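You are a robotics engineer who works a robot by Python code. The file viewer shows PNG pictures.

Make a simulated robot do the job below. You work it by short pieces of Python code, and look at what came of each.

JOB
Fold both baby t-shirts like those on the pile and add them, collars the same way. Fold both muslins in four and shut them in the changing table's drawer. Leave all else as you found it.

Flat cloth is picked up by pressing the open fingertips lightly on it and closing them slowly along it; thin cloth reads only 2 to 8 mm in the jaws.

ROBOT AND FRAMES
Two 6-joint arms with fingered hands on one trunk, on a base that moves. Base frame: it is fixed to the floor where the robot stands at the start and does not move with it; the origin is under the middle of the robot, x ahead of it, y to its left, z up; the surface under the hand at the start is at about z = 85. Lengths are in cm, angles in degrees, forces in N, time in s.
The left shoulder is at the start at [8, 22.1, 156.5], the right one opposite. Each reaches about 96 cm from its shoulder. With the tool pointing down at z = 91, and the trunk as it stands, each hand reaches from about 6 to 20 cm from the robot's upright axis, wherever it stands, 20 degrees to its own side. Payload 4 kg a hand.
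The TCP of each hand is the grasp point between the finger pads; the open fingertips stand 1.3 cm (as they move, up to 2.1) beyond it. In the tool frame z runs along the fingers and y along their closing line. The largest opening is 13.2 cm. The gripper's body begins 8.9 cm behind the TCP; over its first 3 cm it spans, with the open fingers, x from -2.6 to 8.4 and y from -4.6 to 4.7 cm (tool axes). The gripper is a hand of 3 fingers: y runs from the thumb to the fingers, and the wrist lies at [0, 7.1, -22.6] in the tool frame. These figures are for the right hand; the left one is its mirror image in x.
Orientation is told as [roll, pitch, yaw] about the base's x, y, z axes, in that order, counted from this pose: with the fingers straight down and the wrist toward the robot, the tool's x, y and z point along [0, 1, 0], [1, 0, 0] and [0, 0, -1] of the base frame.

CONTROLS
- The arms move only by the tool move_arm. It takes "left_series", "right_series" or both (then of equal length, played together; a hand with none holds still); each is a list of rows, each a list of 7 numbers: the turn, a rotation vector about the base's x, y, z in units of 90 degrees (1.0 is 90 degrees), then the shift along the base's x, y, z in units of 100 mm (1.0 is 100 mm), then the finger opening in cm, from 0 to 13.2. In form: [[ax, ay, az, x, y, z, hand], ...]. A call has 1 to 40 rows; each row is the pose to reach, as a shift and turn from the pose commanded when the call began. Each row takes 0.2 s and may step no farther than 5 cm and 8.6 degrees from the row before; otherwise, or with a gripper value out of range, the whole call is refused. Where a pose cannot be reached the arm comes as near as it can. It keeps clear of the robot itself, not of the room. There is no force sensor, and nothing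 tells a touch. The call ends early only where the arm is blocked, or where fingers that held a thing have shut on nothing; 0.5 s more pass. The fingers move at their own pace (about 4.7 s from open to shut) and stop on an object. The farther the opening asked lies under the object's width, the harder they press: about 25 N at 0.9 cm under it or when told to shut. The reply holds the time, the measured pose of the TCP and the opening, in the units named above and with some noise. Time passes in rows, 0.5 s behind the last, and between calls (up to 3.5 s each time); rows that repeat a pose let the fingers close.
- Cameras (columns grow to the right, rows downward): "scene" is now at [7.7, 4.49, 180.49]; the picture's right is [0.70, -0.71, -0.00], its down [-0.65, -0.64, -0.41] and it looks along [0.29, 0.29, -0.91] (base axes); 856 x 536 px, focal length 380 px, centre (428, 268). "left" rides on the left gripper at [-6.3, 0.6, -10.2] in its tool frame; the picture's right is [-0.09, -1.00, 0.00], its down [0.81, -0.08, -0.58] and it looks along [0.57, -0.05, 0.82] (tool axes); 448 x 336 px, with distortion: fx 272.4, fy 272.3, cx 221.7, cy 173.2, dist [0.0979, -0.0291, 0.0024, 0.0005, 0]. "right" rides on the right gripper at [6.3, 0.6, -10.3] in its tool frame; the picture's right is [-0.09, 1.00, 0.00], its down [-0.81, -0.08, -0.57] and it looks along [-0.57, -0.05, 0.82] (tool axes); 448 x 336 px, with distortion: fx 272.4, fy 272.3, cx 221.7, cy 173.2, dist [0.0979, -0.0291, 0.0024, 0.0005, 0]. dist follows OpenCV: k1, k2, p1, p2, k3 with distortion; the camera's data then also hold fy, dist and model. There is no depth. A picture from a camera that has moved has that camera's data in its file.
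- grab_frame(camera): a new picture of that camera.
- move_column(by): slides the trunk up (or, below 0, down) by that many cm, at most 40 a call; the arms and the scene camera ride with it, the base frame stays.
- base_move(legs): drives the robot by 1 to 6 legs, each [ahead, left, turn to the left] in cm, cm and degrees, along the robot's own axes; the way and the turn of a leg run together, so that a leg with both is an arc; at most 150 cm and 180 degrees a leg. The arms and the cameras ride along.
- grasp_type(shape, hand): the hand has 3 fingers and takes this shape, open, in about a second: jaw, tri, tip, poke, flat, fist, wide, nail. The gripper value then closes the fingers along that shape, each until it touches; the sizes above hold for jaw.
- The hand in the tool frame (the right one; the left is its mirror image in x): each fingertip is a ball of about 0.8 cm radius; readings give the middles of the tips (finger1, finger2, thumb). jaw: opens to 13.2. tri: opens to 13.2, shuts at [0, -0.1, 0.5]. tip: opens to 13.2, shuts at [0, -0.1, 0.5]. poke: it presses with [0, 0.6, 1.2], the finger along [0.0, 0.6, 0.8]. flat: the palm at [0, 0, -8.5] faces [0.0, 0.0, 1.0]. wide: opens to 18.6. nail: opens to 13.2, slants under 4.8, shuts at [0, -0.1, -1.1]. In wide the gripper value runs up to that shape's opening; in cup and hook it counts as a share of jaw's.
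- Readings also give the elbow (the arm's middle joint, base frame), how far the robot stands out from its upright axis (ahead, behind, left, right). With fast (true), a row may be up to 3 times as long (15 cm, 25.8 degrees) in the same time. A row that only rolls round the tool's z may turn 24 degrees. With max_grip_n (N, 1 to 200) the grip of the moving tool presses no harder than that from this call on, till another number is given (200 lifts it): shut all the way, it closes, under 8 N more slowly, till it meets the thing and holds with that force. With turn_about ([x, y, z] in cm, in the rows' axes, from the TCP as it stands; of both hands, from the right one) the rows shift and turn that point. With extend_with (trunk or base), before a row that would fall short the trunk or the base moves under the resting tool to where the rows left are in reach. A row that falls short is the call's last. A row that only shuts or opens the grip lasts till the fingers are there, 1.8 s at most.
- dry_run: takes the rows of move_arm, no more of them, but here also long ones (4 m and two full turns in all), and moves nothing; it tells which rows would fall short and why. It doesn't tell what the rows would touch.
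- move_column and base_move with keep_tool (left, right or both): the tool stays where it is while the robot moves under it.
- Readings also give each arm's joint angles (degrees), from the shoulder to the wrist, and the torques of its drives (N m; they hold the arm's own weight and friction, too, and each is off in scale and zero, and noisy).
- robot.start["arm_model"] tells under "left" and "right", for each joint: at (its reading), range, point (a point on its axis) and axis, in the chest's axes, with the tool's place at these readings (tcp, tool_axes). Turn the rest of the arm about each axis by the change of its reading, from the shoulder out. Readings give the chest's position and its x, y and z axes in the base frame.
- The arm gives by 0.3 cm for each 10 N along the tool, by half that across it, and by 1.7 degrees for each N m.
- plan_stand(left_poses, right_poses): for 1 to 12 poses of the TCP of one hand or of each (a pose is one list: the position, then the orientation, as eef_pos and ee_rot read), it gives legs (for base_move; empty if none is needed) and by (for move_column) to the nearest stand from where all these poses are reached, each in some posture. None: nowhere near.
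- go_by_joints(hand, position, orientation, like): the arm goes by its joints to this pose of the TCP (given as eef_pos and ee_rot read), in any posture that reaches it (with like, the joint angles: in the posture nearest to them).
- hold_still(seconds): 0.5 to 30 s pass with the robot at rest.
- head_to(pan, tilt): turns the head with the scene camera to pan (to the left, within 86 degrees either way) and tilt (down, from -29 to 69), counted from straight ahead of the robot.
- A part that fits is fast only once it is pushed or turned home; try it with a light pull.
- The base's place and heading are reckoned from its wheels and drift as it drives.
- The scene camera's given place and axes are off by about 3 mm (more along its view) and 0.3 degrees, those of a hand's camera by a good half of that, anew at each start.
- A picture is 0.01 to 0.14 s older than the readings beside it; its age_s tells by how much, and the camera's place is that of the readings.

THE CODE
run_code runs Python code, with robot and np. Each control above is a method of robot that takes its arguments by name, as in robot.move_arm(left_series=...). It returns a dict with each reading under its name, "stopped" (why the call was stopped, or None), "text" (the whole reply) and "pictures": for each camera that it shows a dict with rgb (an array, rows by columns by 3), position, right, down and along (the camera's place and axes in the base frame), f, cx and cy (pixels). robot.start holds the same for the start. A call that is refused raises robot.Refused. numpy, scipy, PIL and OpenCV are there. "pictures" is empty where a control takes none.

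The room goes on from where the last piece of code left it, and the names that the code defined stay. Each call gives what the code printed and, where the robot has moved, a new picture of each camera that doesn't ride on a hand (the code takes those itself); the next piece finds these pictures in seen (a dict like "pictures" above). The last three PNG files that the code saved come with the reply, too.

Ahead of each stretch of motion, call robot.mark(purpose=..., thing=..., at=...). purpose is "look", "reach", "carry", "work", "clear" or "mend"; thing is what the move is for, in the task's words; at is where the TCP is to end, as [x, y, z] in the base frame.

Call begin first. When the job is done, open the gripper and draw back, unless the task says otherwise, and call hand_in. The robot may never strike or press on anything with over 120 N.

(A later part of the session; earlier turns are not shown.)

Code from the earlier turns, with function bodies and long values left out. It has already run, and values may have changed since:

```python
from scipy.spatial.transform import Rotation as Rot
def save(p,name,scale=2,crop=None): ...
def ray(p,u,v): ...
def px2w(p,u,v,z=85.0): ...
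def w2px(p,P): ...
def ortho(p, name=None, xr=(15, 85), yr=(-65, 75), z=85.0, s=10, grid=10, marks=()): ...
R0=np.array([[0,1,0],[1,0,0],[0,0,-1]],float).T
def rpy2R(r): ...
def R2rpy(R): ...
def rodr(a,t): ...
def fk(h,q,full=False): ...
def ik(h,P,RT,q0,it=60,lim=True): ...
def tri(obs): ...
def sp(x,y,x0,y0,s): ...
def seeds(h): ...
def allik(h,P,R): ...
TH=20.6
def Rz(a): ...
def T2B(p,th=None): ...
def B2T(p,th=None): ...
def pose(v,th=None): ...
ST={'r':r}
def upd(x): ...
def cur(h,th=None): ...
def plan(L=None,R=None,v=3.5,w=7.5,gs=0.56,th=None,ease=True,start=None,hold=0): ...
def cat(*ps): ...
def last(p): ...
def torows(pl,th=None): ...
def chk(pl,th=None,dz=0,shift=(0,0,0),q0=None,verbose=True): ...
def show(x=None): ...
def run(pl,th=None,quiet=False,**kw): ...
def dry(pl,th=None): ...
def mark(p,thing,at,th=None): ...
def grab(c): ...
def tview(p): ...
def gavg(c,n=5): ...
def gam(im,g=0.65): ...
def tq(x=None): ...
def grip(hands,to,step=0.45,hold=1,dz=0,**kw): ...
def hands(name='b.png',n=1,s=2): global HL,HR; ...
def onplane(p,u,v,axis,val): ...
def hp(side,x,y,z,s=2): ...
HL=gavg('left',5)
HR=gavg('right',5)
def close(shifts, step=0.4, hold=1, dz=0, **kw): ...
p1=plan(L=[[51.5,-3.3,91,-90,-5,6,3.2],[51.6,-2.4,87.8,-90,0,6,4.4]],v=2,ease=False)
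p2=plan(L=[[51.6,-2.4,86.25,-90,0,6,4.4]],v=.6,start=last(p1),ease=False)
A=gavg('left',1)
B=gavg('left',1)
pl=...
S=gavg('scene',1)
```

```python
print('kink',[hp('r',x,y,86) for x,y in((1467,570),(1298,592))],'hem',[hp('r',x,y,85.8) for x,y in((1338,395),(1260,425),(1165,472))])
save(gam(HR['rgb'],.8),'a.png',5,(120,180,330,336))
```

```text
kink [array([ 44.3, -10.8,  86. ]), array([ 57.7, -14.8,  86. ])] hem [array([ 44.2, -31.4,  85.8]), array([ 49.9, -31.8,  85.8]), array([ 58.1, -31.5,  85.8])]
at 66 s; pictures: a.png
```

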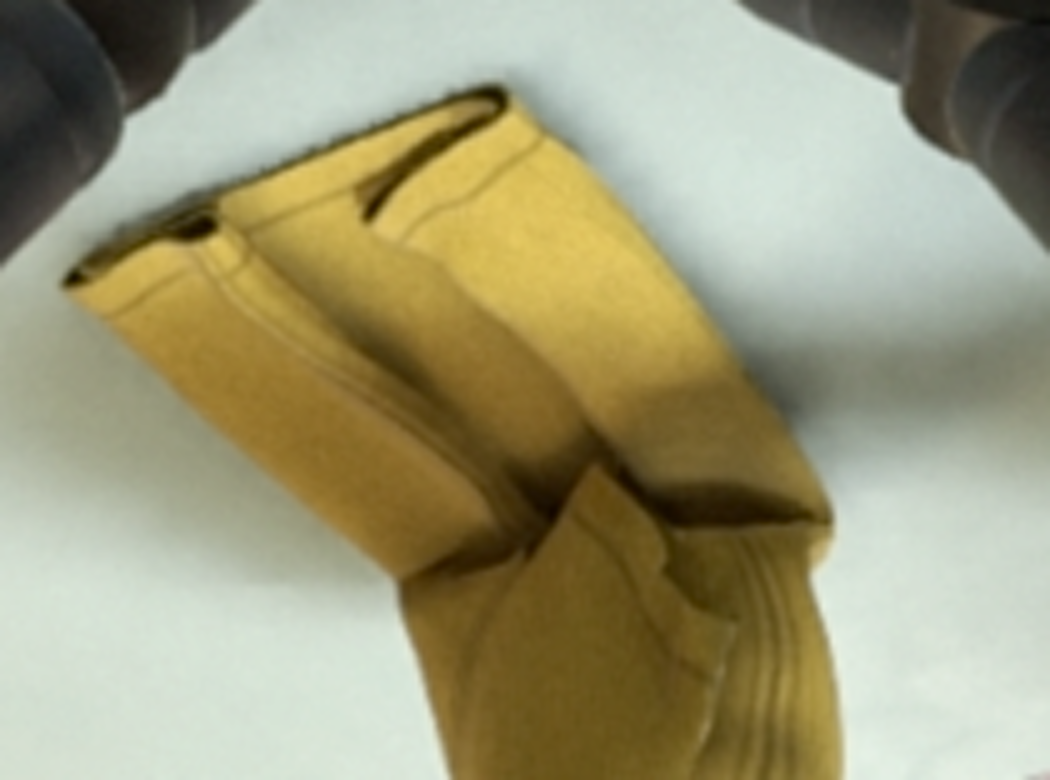

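```python
pl=plan(L=[[51.1,-21.7,96.4,-90,-19,8,0],[51.1,-25.2,93,-90,-13,5,0],[51.1,-26.6,89.8,-90,-4,0,0]],v=1.6)
chk(pl)
x=run(pl); hands()
S=gavg('scene',1); save(S,'a.png',5,(330,180,560,330))
```

```text
left 10 rows; bad [] maxerr 0.01 min [ -39.    8.   63.  -38. -111.  -65.] max [ -31.   27.  102.  -35. -108.  -56.] step 7.0 elbow z 111.0
t 68.3 stopped: None chest [ -0.5 -21.4 148. ]
  left [ 51.11 -26.6   89.79 -90.11  -4.2   -0.19] w 0.86 q [-39.0, 26.3, 0.0, 63.8, -35.1, -111.4, -56.1]
  right [ 36.07 -45.13 101.96 155.3   -0.09   0.04] w 3.38 q [-3.8, -20.3, 0.0, 139.0, -17.9, -82.3, -155.4]
at 68 s; pictures: scene, b.png, a.png
```

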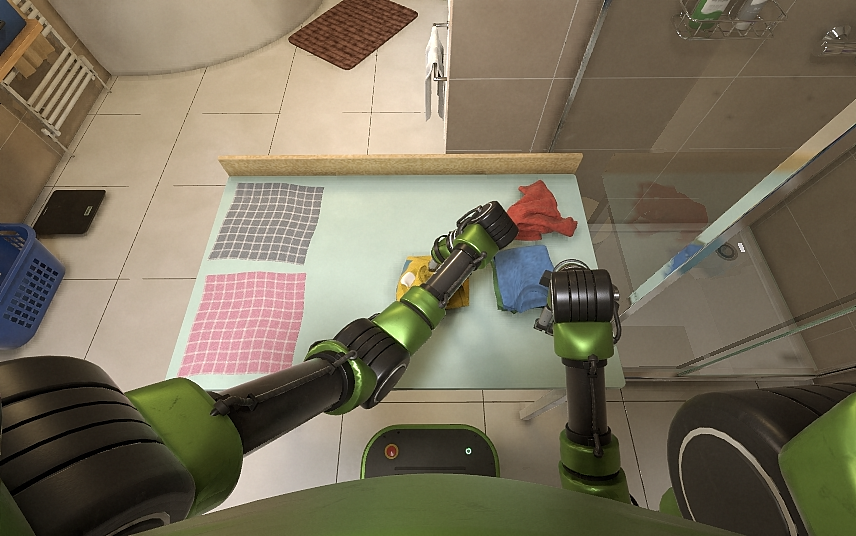

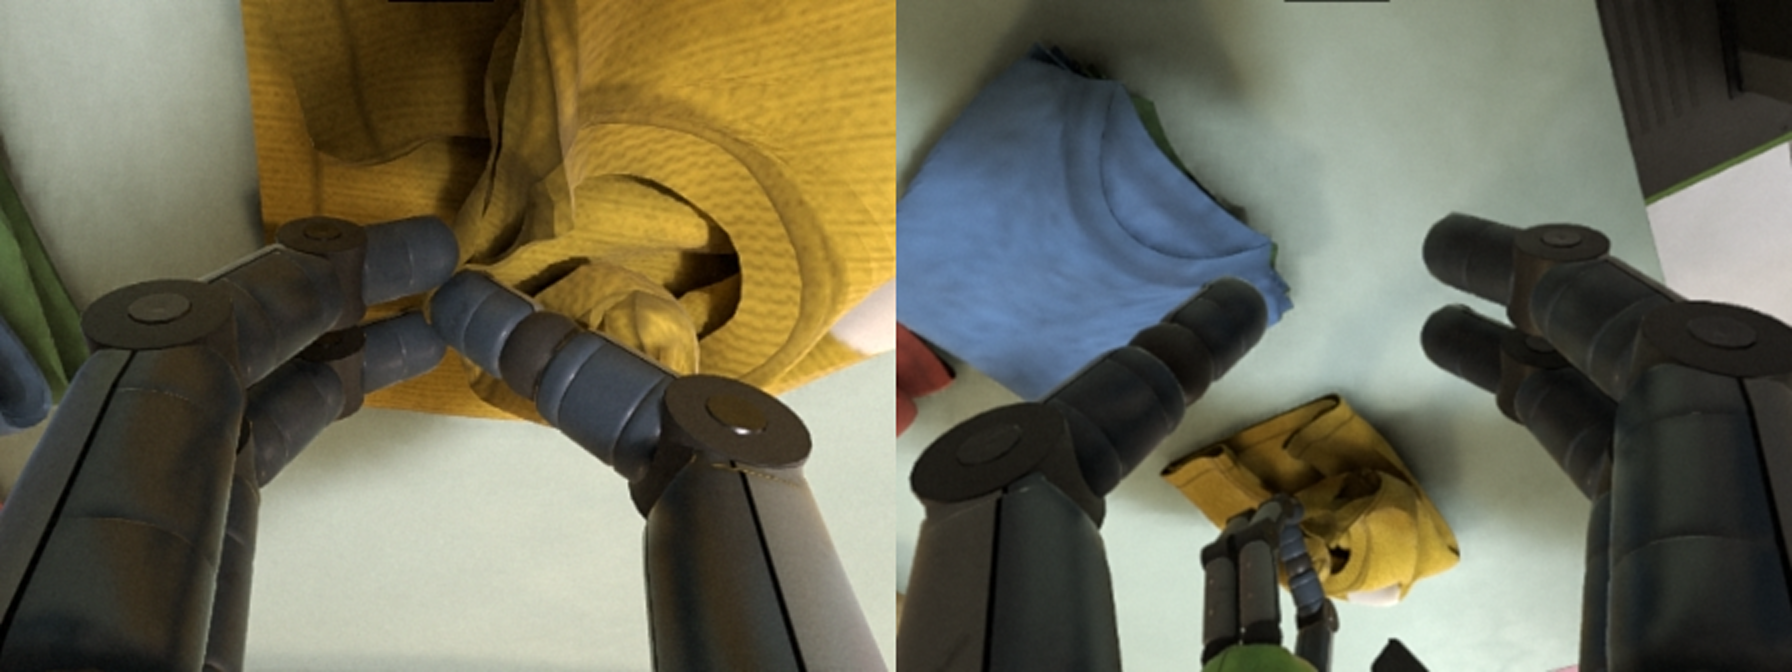

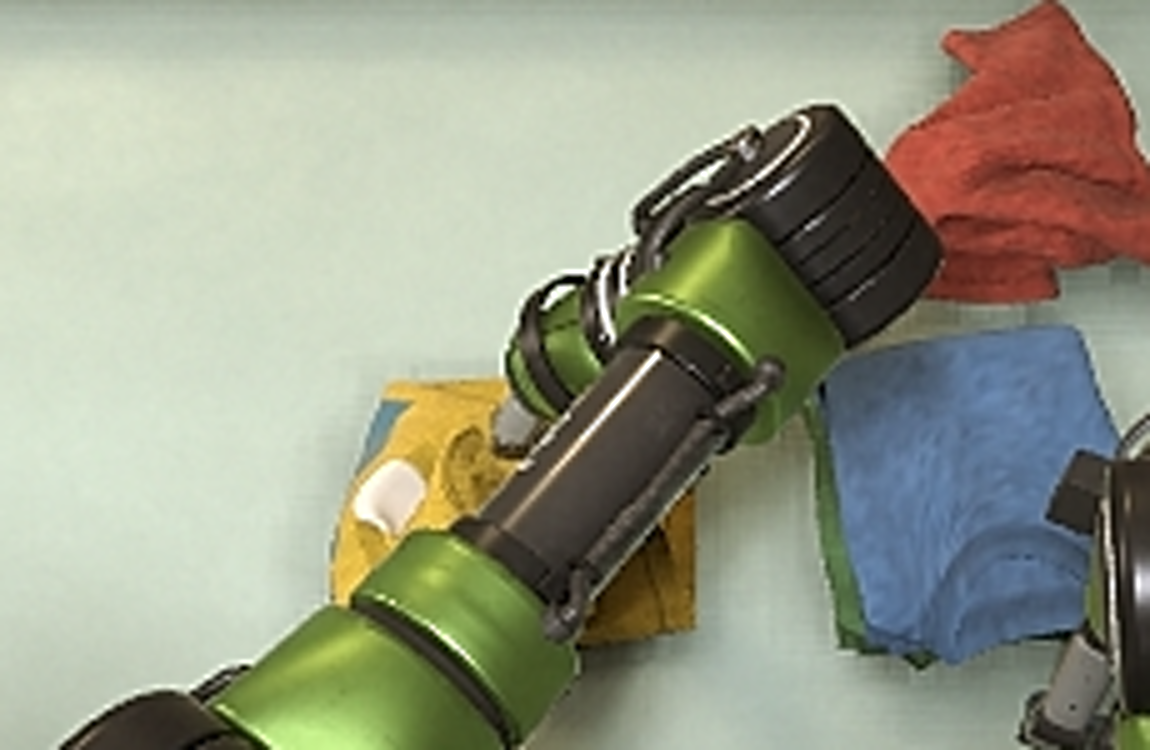

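```python
HR=gavg('right',4)
save(gam(HR['rgb'],.7),'a.png',7,(120,180,300,320))
ortho(S,'c.png',xr=(38,64),yr=(-38,-6),z=86.8,s=30,grid=2)
print('fold near',hp('r',1460,555,86.2),'shoulder',[hp('r',1340,475,z) for z in(87,88,89)])
```

```text
fold near [ 43.9 -13.1  86.2] shoulder [array([ 47.1, -26.2,  87. ]), array([ 46.5, -27.2,  88. ]), array([ 45.9, -28.1,  89. ])]
at 68 s; pictures: a.png, c.png
```

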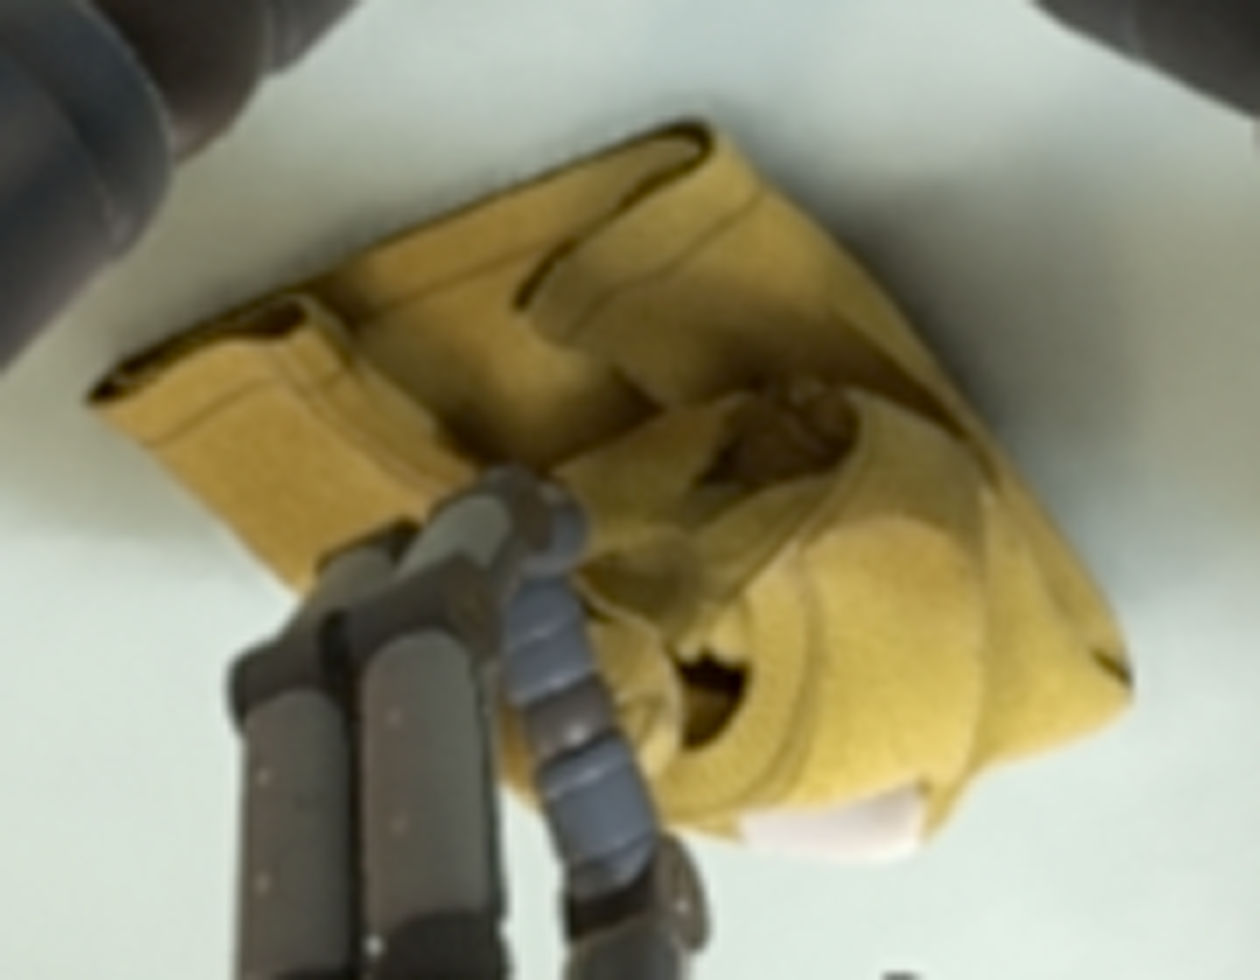

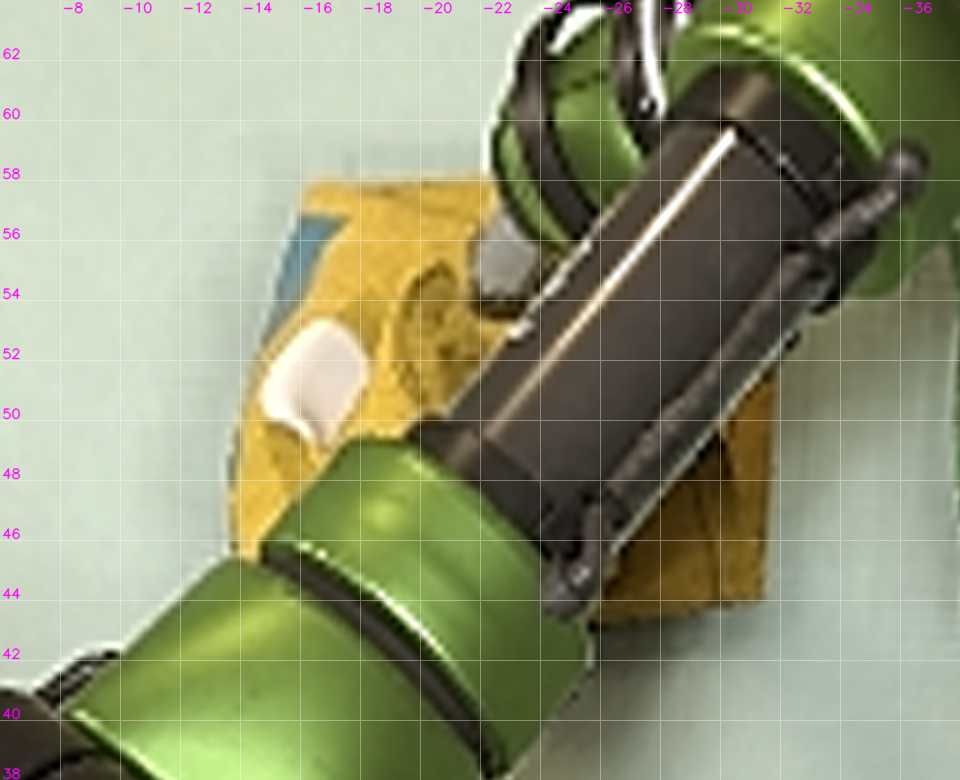

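```python
pl=plan(L=[[51.4,-28.4,89.5,-90,-5,0,0]],v=1,ease=False)
p2=plan(L=[[51.4,-29.4,89.4,-90,-6,0,1.8],[51.4,-31.2,89.4,-90,-7,0,2.8]],v=1,ease=False,start=last(pl))
pl=cat(pl,p2); chk(pl)
x=run(pl); hands()
S=gavg('scene',1); save(S,'a.png',5,(330,180,560,330))
```

```text
left 8 rows; bad [] maxerr 0.00 min [ -43.   28.   54.  -35. -110.  -55.] max [ -39.   32.   61.  -34. -108.  -49.] step 2.0 elbow z 117.0
t 70.6 stopped: None chest [ -0.6 -21.4 148. ]
  left [ 51.46 -31.24  89.44 -90.11  -6.8   -0.09] w 2.77 q [-43.0, 31.7, 0.0, 54.3, -34.1, -108.7, -48.7]
  right [ 36.06 -45.14 101.96 155.3   -0.09   0.04] w 3.38 q [-3.8, -20.3, 0.0, 138.9, -17.9, -82.3, -155.4]
at 71 s; pictures: scene, b.png, a.png
```

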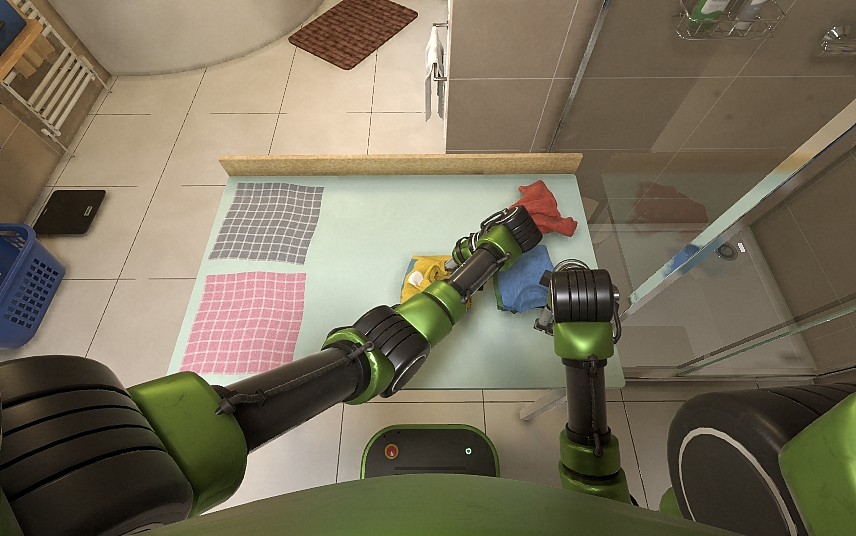

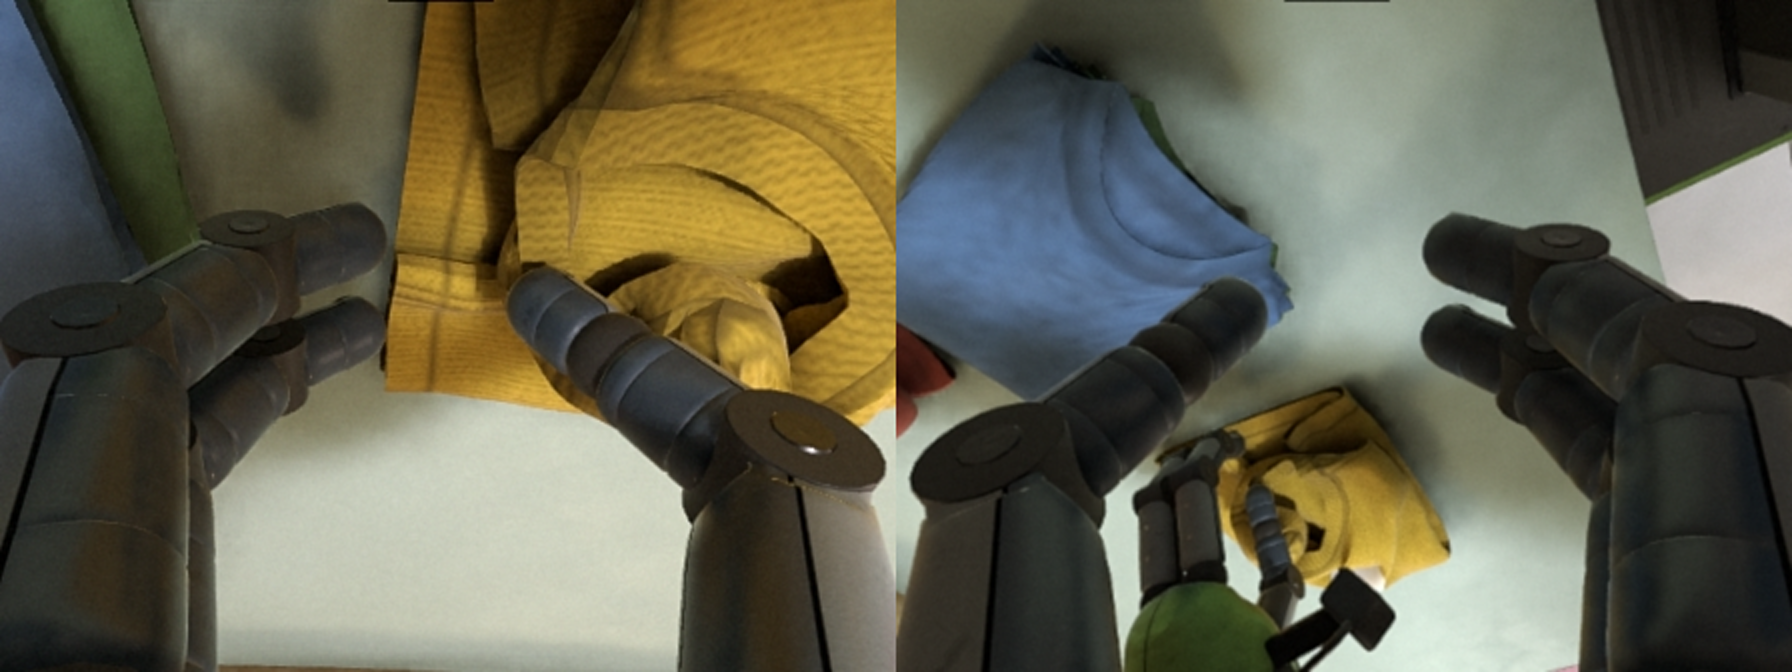

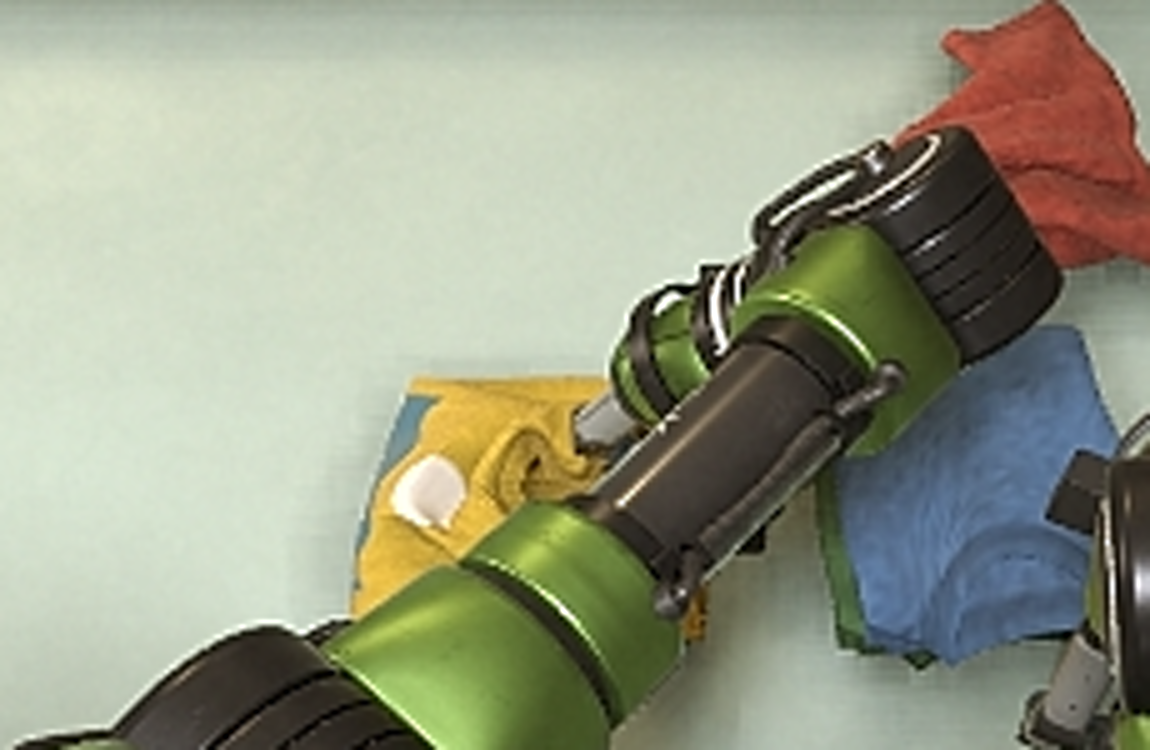

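```python
mark('clear','yellow baby t-shirt',[42,2,98])
pl=plan(L=[[51.4,-32.6,88.9,-90,-7,0,2.4],[51.4,-34.4,89.2,-90,-7,0,2.0],[51,-35,91.5,-91,-9,0,2.0],[48,-28,96,-102,-16,3,2.4],[42,-8,98,-125,-8,2,3],[39,2,98,-135,0,0,3.4]],v=2.5)
chk(pl); d=dry(pl)
if 'would fall short' not in d['text']:
    x=run(pl); hands(n=2)
    S=gavg('scene',3); ortho(S,'a.png',xr=(38,66),yr=(-58,-8),z=87.3,s=26,grid=2)
```

```text
left 21 rows; bad [] maxerr 0.01 min [ -47.  -15.   44.  -47. -113. -133.] max [ -7.  37. 128. -31. -86. -44.] step 12.0 elbow z 110.0
every row is in reach
left fingertips at the last pose, as now bent (base frame): [[33.8, 14.1, 97.5], [36.0, 13.2, 97.5], [36.7, 17.7, 97.6]]
t 75.6 stopped: None chest [ -0.7 -21.2 148. ]
  left [  38.97    2.06   98.04 -134.9     0.14    0.42] w 3.28 q [-7.3, -15.1, 0.0, 128.1, -30.5, -86.8, -132.6]
  right [ 36.05 -45.03 101.99 155.3   -0.05   0.13] w 3.38 q [-3.7, -20.2, 0.0, 138.8, -17.9, -82.4, -155.4]
at 76 s; pictures: scene, b.png, a.png
```

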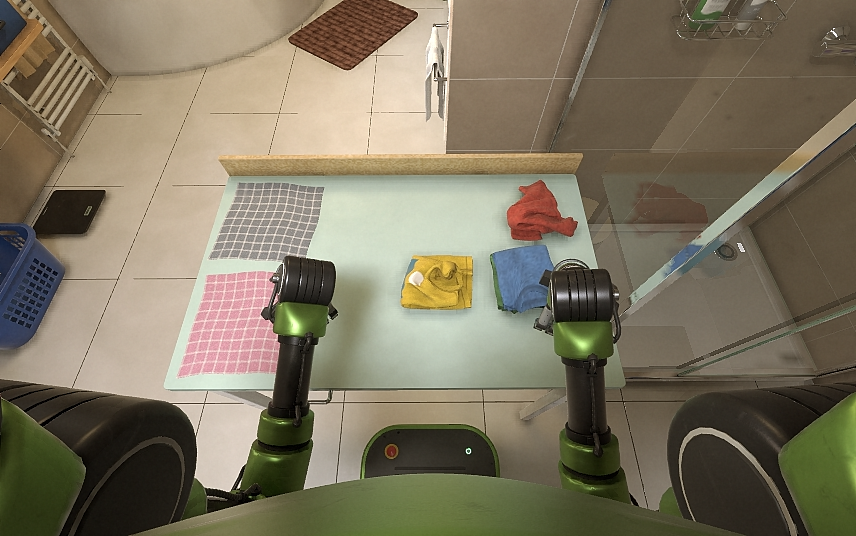

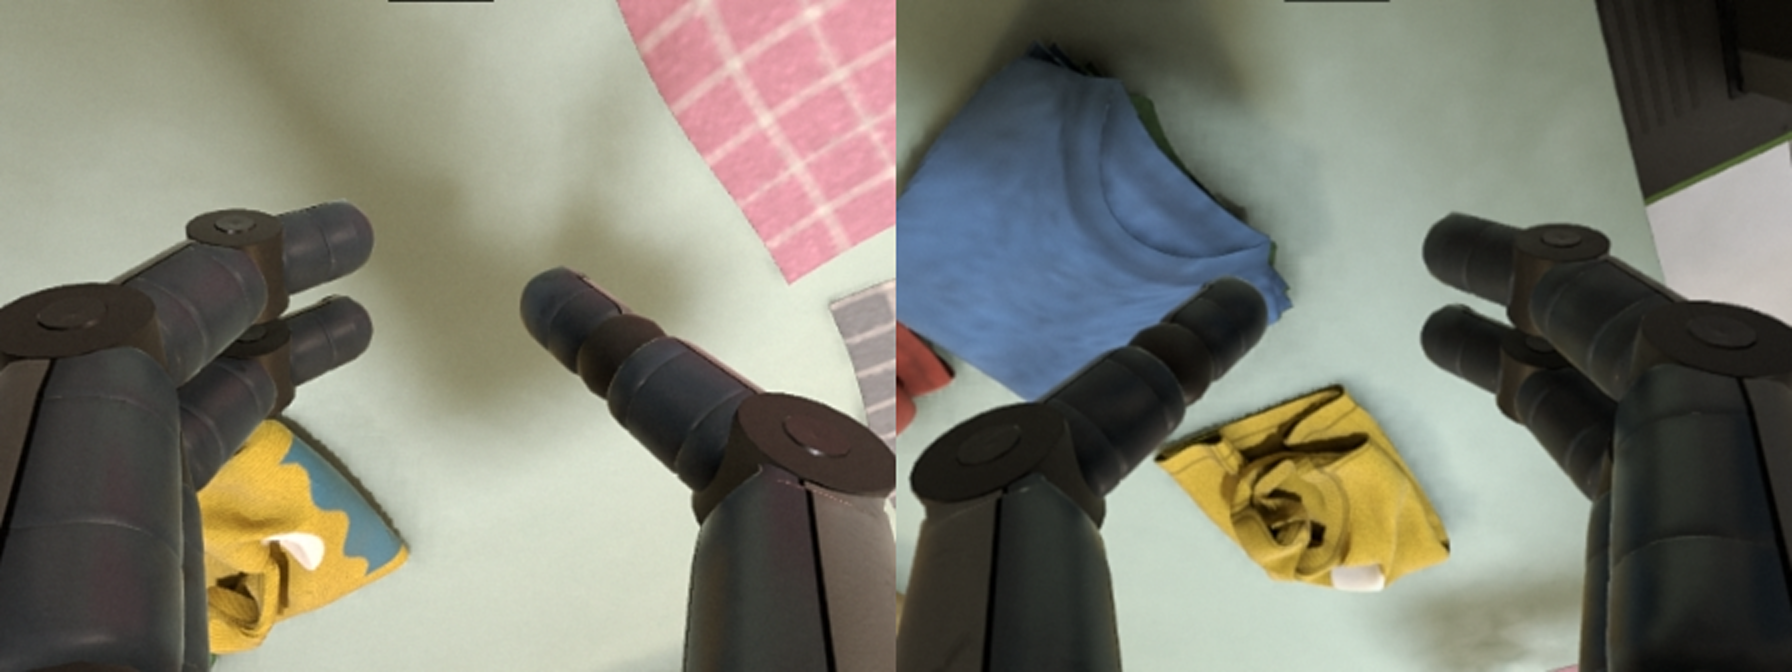

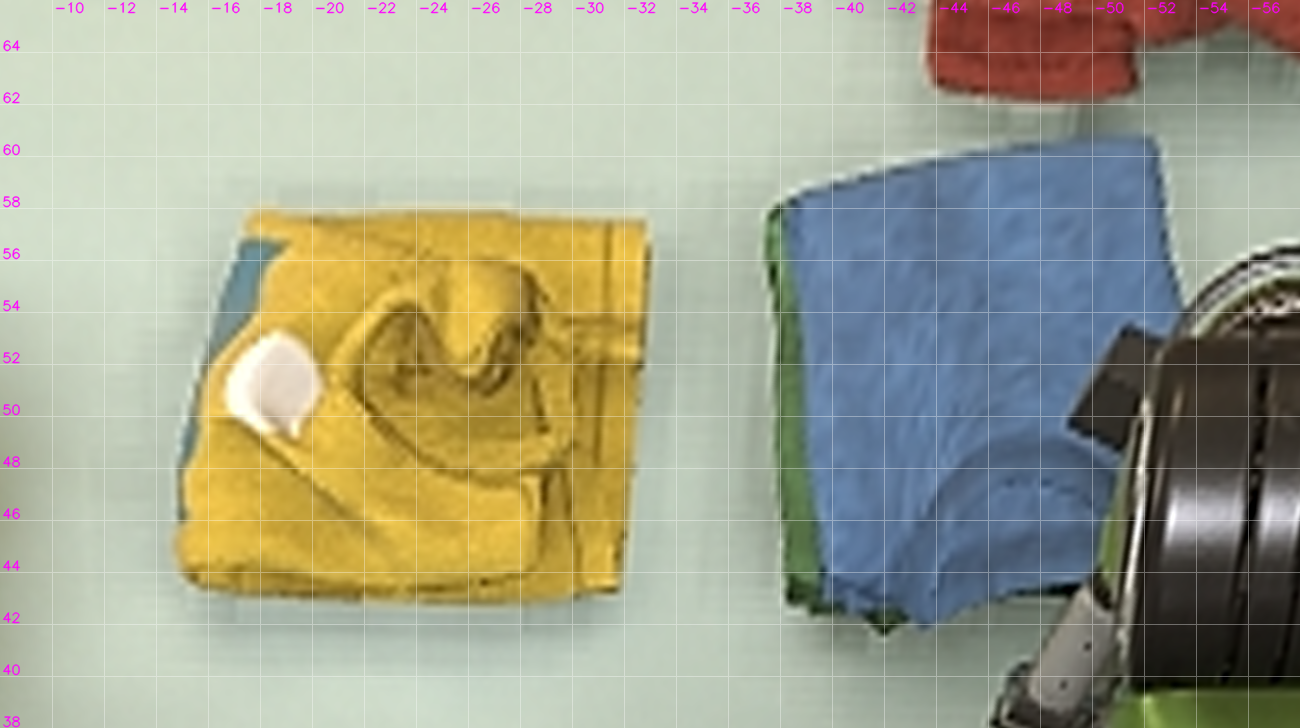

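```python
HR=gavg('right',6); HL=gavg('left',6); S=gavg('scene',6)
save(gam(HR['rgb'],.7),'a.png',7,(120,180,300,320))
save(gam(HL['rgb'],.8),'b.png',7,(80,190,230,336))
save(S,'c.png',12,(392,243,482,318))
```

```text
at 76 s; pictures: a.png, b.png, c.png
```

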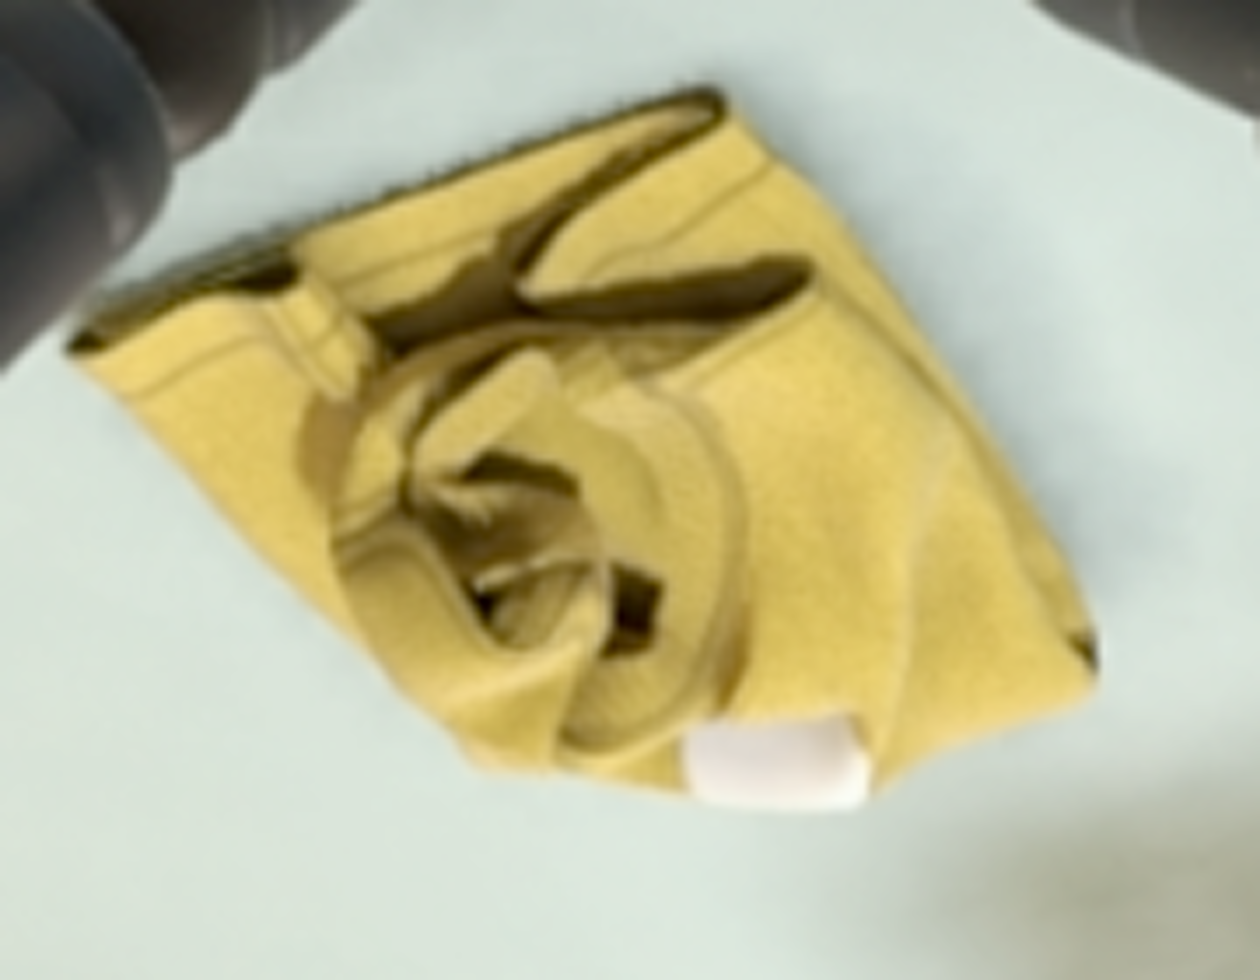

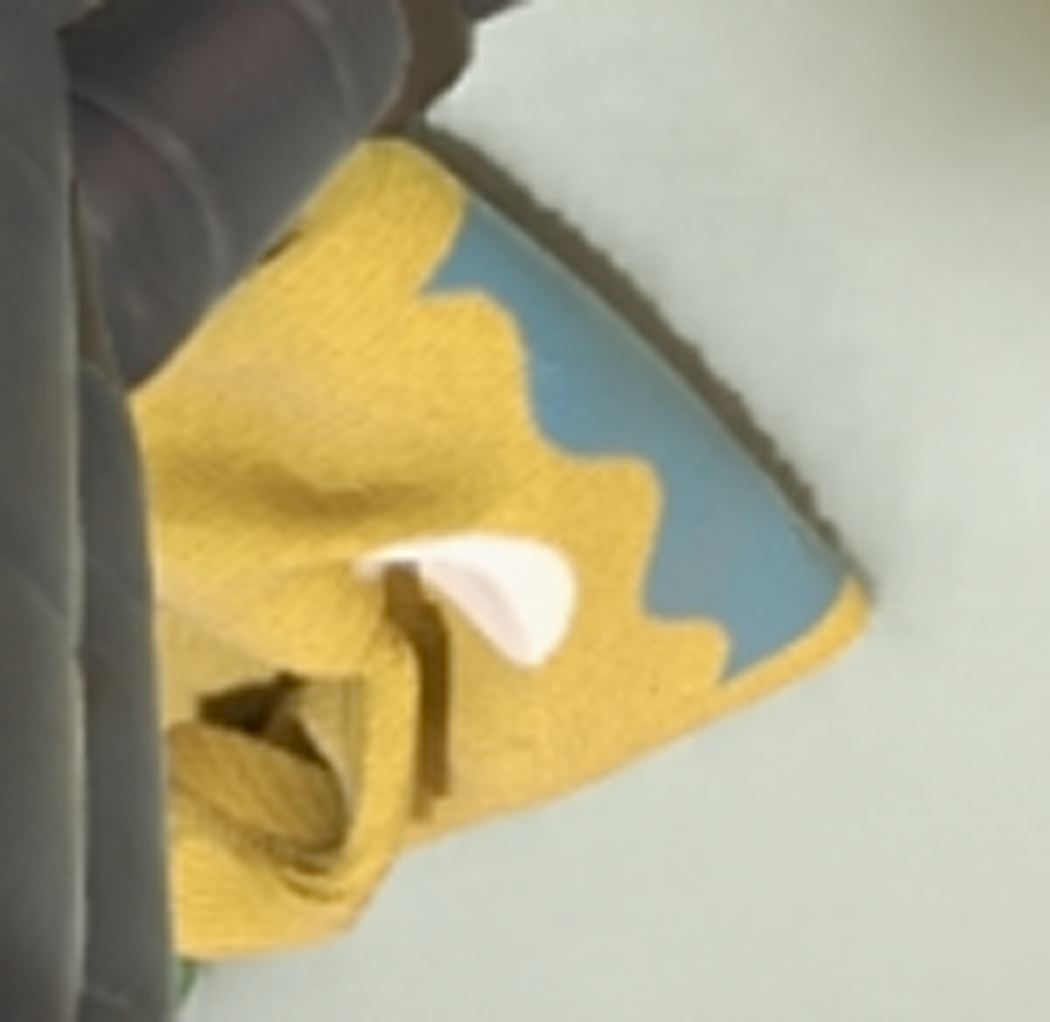

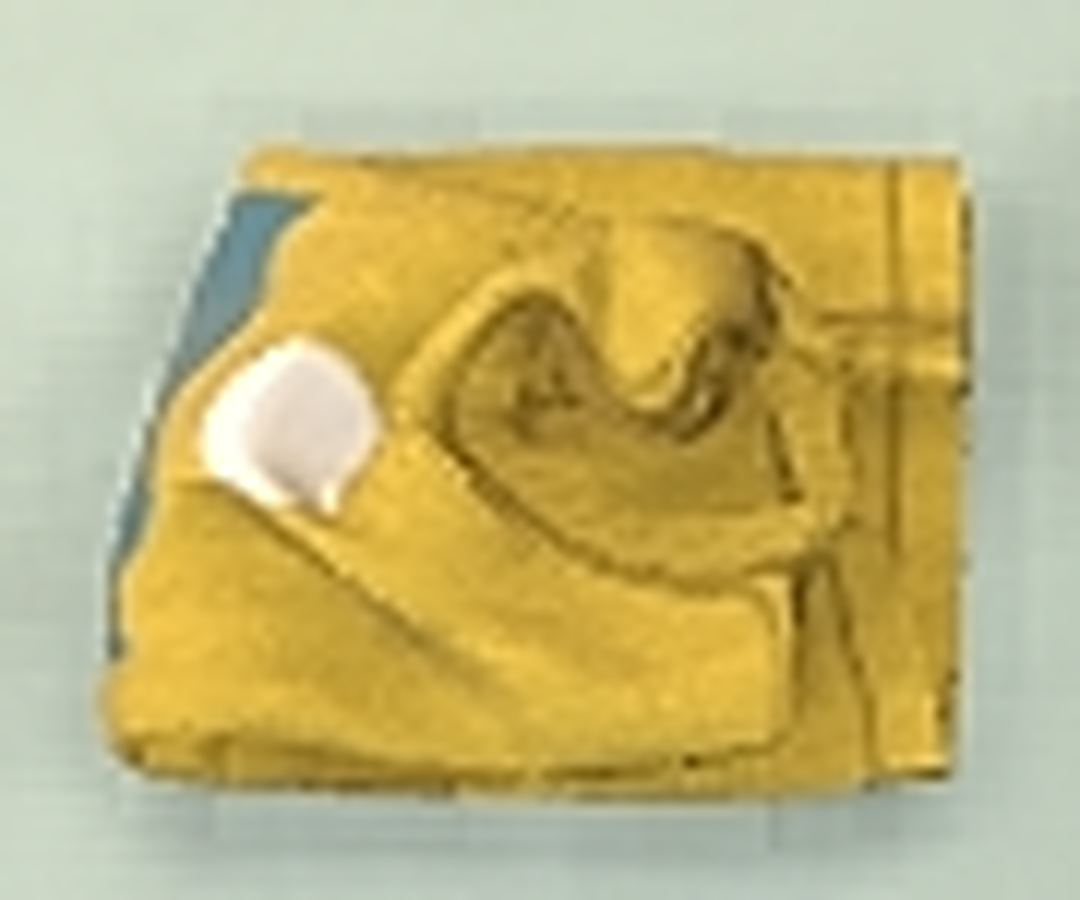

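```python
sR=lambda x,y:(HR,*sp(x,y,120,180,7)); sL=lambda x,y:(HL,*sp(x,y,80,190,7)); sS=lambda x,y:(S,*sp(x,y,392,243,12))
def T(n,*o):
    X,e=tri(list(o)); print(n,X.round(1),e)
T('sun corner',sR(855,715),sL(358,570),sS(330,510))
T('sun left',sR(868,800),sS(215,470))
T('curl tip',sR(600,640),sS(645,405))
T('curl rim',sR(600,570),sS(690,430))
T('near shoulder',sR(815,280),sS(785,735))
T('front neck',sR(575,750),sL(350,890),sS(540,270))
T('back collar',sR(530,350),sS(830,510))
T('fold near',sR(1095,690),sS(105,710),sL(390,145))
T('fold far',sL(865,600),sS(255,160))
T('far sh',sR(335,550),sS(775,270))
```

```text
sun corner [ 48.2 -19.2  89.2] [array([-2. ,  0.3]), array([-1.6,  0.1]), array([-0.9,  0.6])]
sun left [ 48.8 -17.1  89.7] [array([-0.9,  0.7]), array([-0.1,  0.6])]
curl tip [ 49.7 -25.7  91. ] [array([-0.3,  0.2]), array([-0.1,  0.2])]
curl rim [ 49.3 -26.6  90.3] [array([-1.2,  0.8]), array([-0.1,  0.7])]
near shoulder [ 43.8 -28.5  87.6] [array([-1.3,  1. ]), array([-0. ,  0.9])]
front neck [ 52.3 -23.4  91.1] [array([-4.1,  1.5]), array([-1.5,  0.1]), array([-1.3,  1.7])]
back collar [ 49.  -29.6  87.6] [array([-0.2,  0.1]), array([-0. ,  0.1])]
fold near [ 44.4 -14.5  86.7] [array([-0.5, -1.8]), array([-1.4,  2.5]), array([1.9, 6.6])]
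fold far [ 58.7 -17.7  85. ] [array([0.9, 0.8]), array([0.2, 0.5])]
far sh [ 53.7 -28.6  89.4] [array([ 0.2, -0.1]), array([ 0. , -0.1])]
at 76 s; pictures: none, as the robot has not moved
```

```python
def tovec(P,R,yawref,g):
    P=B2T(P); R=Rz(TH).T@R
    up=-R[:,2]; ax=np.cross([0,0,1],up); n=np.linalg.norm(ax); ang=np.arctan2(n,up[2])
    rv=ax/n*ang if n>1e-9 else np.zeros(3)
    Ry=Rot.from_rotvec(rv).as_matrix().T@R@R0.T; yaw=np.degrees(np.arctan2(Ry[1,0],Ry[0,0]))
    yaw+=360*np.round((yawref-yaw)/360)
    return np.r_[P,yaw,np.degrees(rv[1]),-np.degrees(rv[0]),g]
def solve(h,vec,seed):
    x=ST['r']; C=np.array(x['chest axes']).T; c=np.array(x['chest position']); P,R=pose(vec)
    return ik(h,C.T@(P-c),C.T@R,seed,200)
def jkeys(h,target,seed,n=10,via=None):
    # key poses along a straight line in joint space from the present posture to the target
    x=ST['r']; C=np.array(x['chest axes']).T; c=np.array(x['chest position'])
    q0=np.array(x[h+'_joint angles']); q1,e=solve(h,target,seed); print('target q',q1.round(),'err %.2f'%e)
    c0=cur(h); y=c0[3]; K=[]
    for t in np.linspace(0,1,n+1):
        q=q0+(q1-q0)*t
        if via is not None: q=q+np.array(via)*np.sin(np.pi*t)
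        p,R=fk(h,q); k=tovec(C@p+c,C@R,y,c0[6]+(target[6]-c0[6])*t); y=k[3]; K.append(k)
    K=np.array(K); off=c0-K[0]
    K=K+np.outer(np.linspace(1,0,n+1),off)
    return K[1:]
K=jkeys('right',[50,-26,96.5,-90,0,0,5],[-15,10,0,95,38,-95,105],via=[0,0,0,0,0,10,0])
print(K.round(1))
pl=plan(R=K,w=8); chk(pl); d=dry(pl)
```

```text
target q [-14.  11.   0.  97.  39. -96. 112.] err 0.00
[[ 40.6 -38.6 101.8 138.4  -9.1 -19.3   3.7]
 [ 45.4 -33.4 103.4 119.1 -21.1 -35.7   3.9]
 [ 50.1 -30.  105.7  95.5 -36.2 -46.3   4. ]
 [ 54.4 -28.7 107.7  66.4 -52.9 -47.4   4.2]
 [ 58.  -28.8 108.1  32.7 -66.  -37.5   4.3]
 [ 60.2 -29.6 106.7  -1.3 -68.9 -21.3   4.4]
 [ 60.6 -30.1 103.7 -31.1 -60.1  -7.3   4.6]
 [ 58.8 -29.7 100.1 -55.  -43.2   0.2   4.7]
 [ 55.  -28.3  97.3 -74.1 -22.4   2.    4.9]
 [ 50.  -26.   96.5 -90.   -0.   -0.    5. ]]
right 41 rows; bad [] maxerr 0.00 min [ -14.  -19.   97.  -17.  -96. -151.] max [ -4.  11. 138.  39. -78. 112.] step 8.0 elbow z 110.0
right hand would fall short: row 28, 29, 30, 31, 32, 33, 34, 35, 36, 37, 38, 39, 40 (row 28: joint 6 at its end (1 is at the shoulder); short by 0.3 cm and 140.0 degrees; another posture of the arm reaches the last pose; with extend_with the robot looks for a place from which the rows are in reach)
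right fingertips at the last pose, as now bent (base frame): [[58.0, -8.8, 96.0], [55.7, -9.6, 96.0], [55.0, -4.2, 96.0]]
at 76 s; pictures: scene
```

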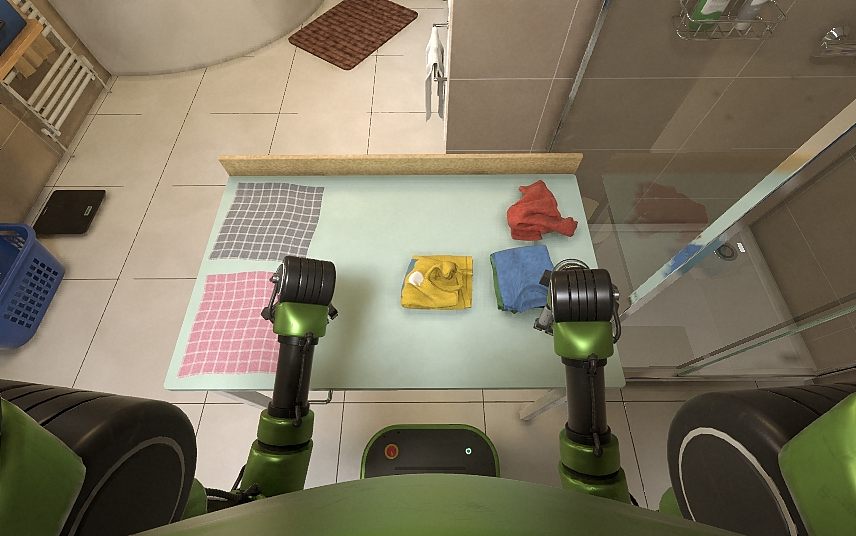

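```python
def torows(pl,th=None):
    a={}
    for h,K in pl.items():
        x=ST['r']; P0_=np.array(x[h+'_eef_pos']); R0_=rpy2R(x[h+'_ee_rot']); rows=[]; prev=np.zeros(3)
        for k in K:
            P,R=pose(k,th); rv=Rot.from_matrix(R@R0_.T).as_rotvec(); n=np.linalg.norm(rv)
            if n>1e-6:
                alt=rv*(1-2*np.pi/n)
                if np.linalg.norm(alt-prev)<np.linalg.norm(rv-prev): rv=alt
            prev=rv
            rows.append([float(z) for z in np.r_[rv/(np.pi/2),(P-P0_)/10,np.clip(k[6],0,13.2)]])
        a[h+'_series']=rows
    return a
pl=plan(R=K,w=8.3); chk(pl); d=dry(pl)
rows=np.array(torows(pl)['right_series']); print(len(rows),(np.linalg.norm(np.diff(rows[:,:3],axis=0),axis=1)*90).round(1))
```

```text
right 40 rows; bad [] maxerr 0.00 min [ -14.  -19.   97.  -17.  -96. -151.] max [ -4.  11. 138.  39. -78. 112.] step 8.0 elbow z 110.0
every row is in reach
right fingertips at the last pose, as now bent (base frame): [[58.0, -8.8, 96.0], [55.7, -9.6, 96.0], [55.0, -4.2, 96.0]]
40 [ 8.2  8.2  8.1  8.1  8.   7.9  7.8  7.7  7.5  7.1  6.8  6.8  6.8  6.9  6.7  6.1  5.9  6.1  6.6  6.5  6.4  6.3  6.4  6.7  7.3  7.8  8.2  8.5  9.2  9.9 10.6
 11.4 12.2 13.1 13.9 14.9 16.1 12.1  6.3]
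at 76 s; pictures: scene
```

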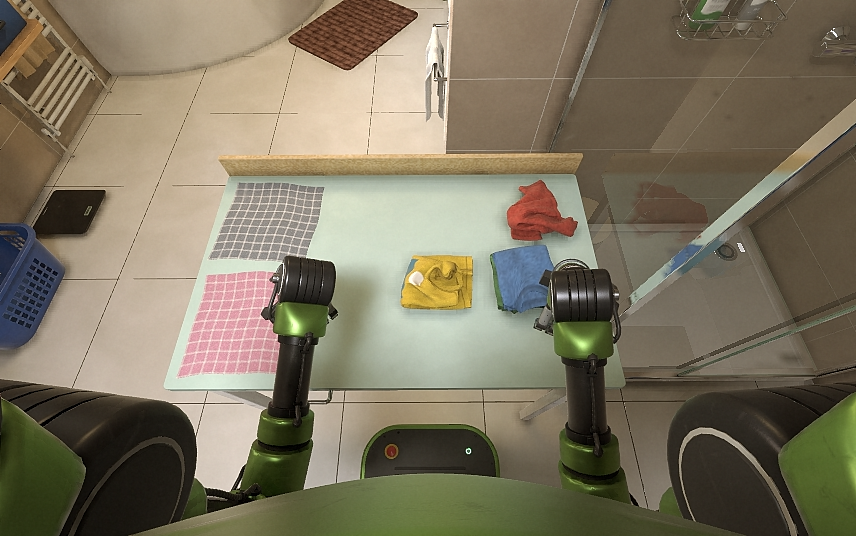

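```python
def runsafe(pl,**kw):
    try: return run(pl,**kw)
    except robot.Refused as e:
        print('refused',e); n=len(next(iter(pl.values())))//2
        x=run({h:K[:n] for h,K in pl.items()},quiet=True,**kw)
        return x if x['stopped'] else run({h:K[n:] for h,K in pl.items()},**kw)
mark('reach','yellow baby t-shirt: curled shoulder',[50,-26,91])
x=runsafe(pl); HR=gavg('right',3); save(gam(HR['rgb'],.8),'b.png',3)
```

```text
t 84.0 stopped: None chest [ -0.6 -21.2 148. ]
  left [  38.99    2.09   98.03 -134.9     0.14    0.42] w 3.28 q [-7.4, -15.2, 0.0, 128.2, -30.5, -86.8, -132.6]
  right [ 50.05 -25.96  96.54 -90.     0.    -0.  ] w 4.72 q [-13.9, 10.3, 0.0, 98.5, 38.9, -95.9, 112.2]
at 84 s; pictures: scene, b.png
```

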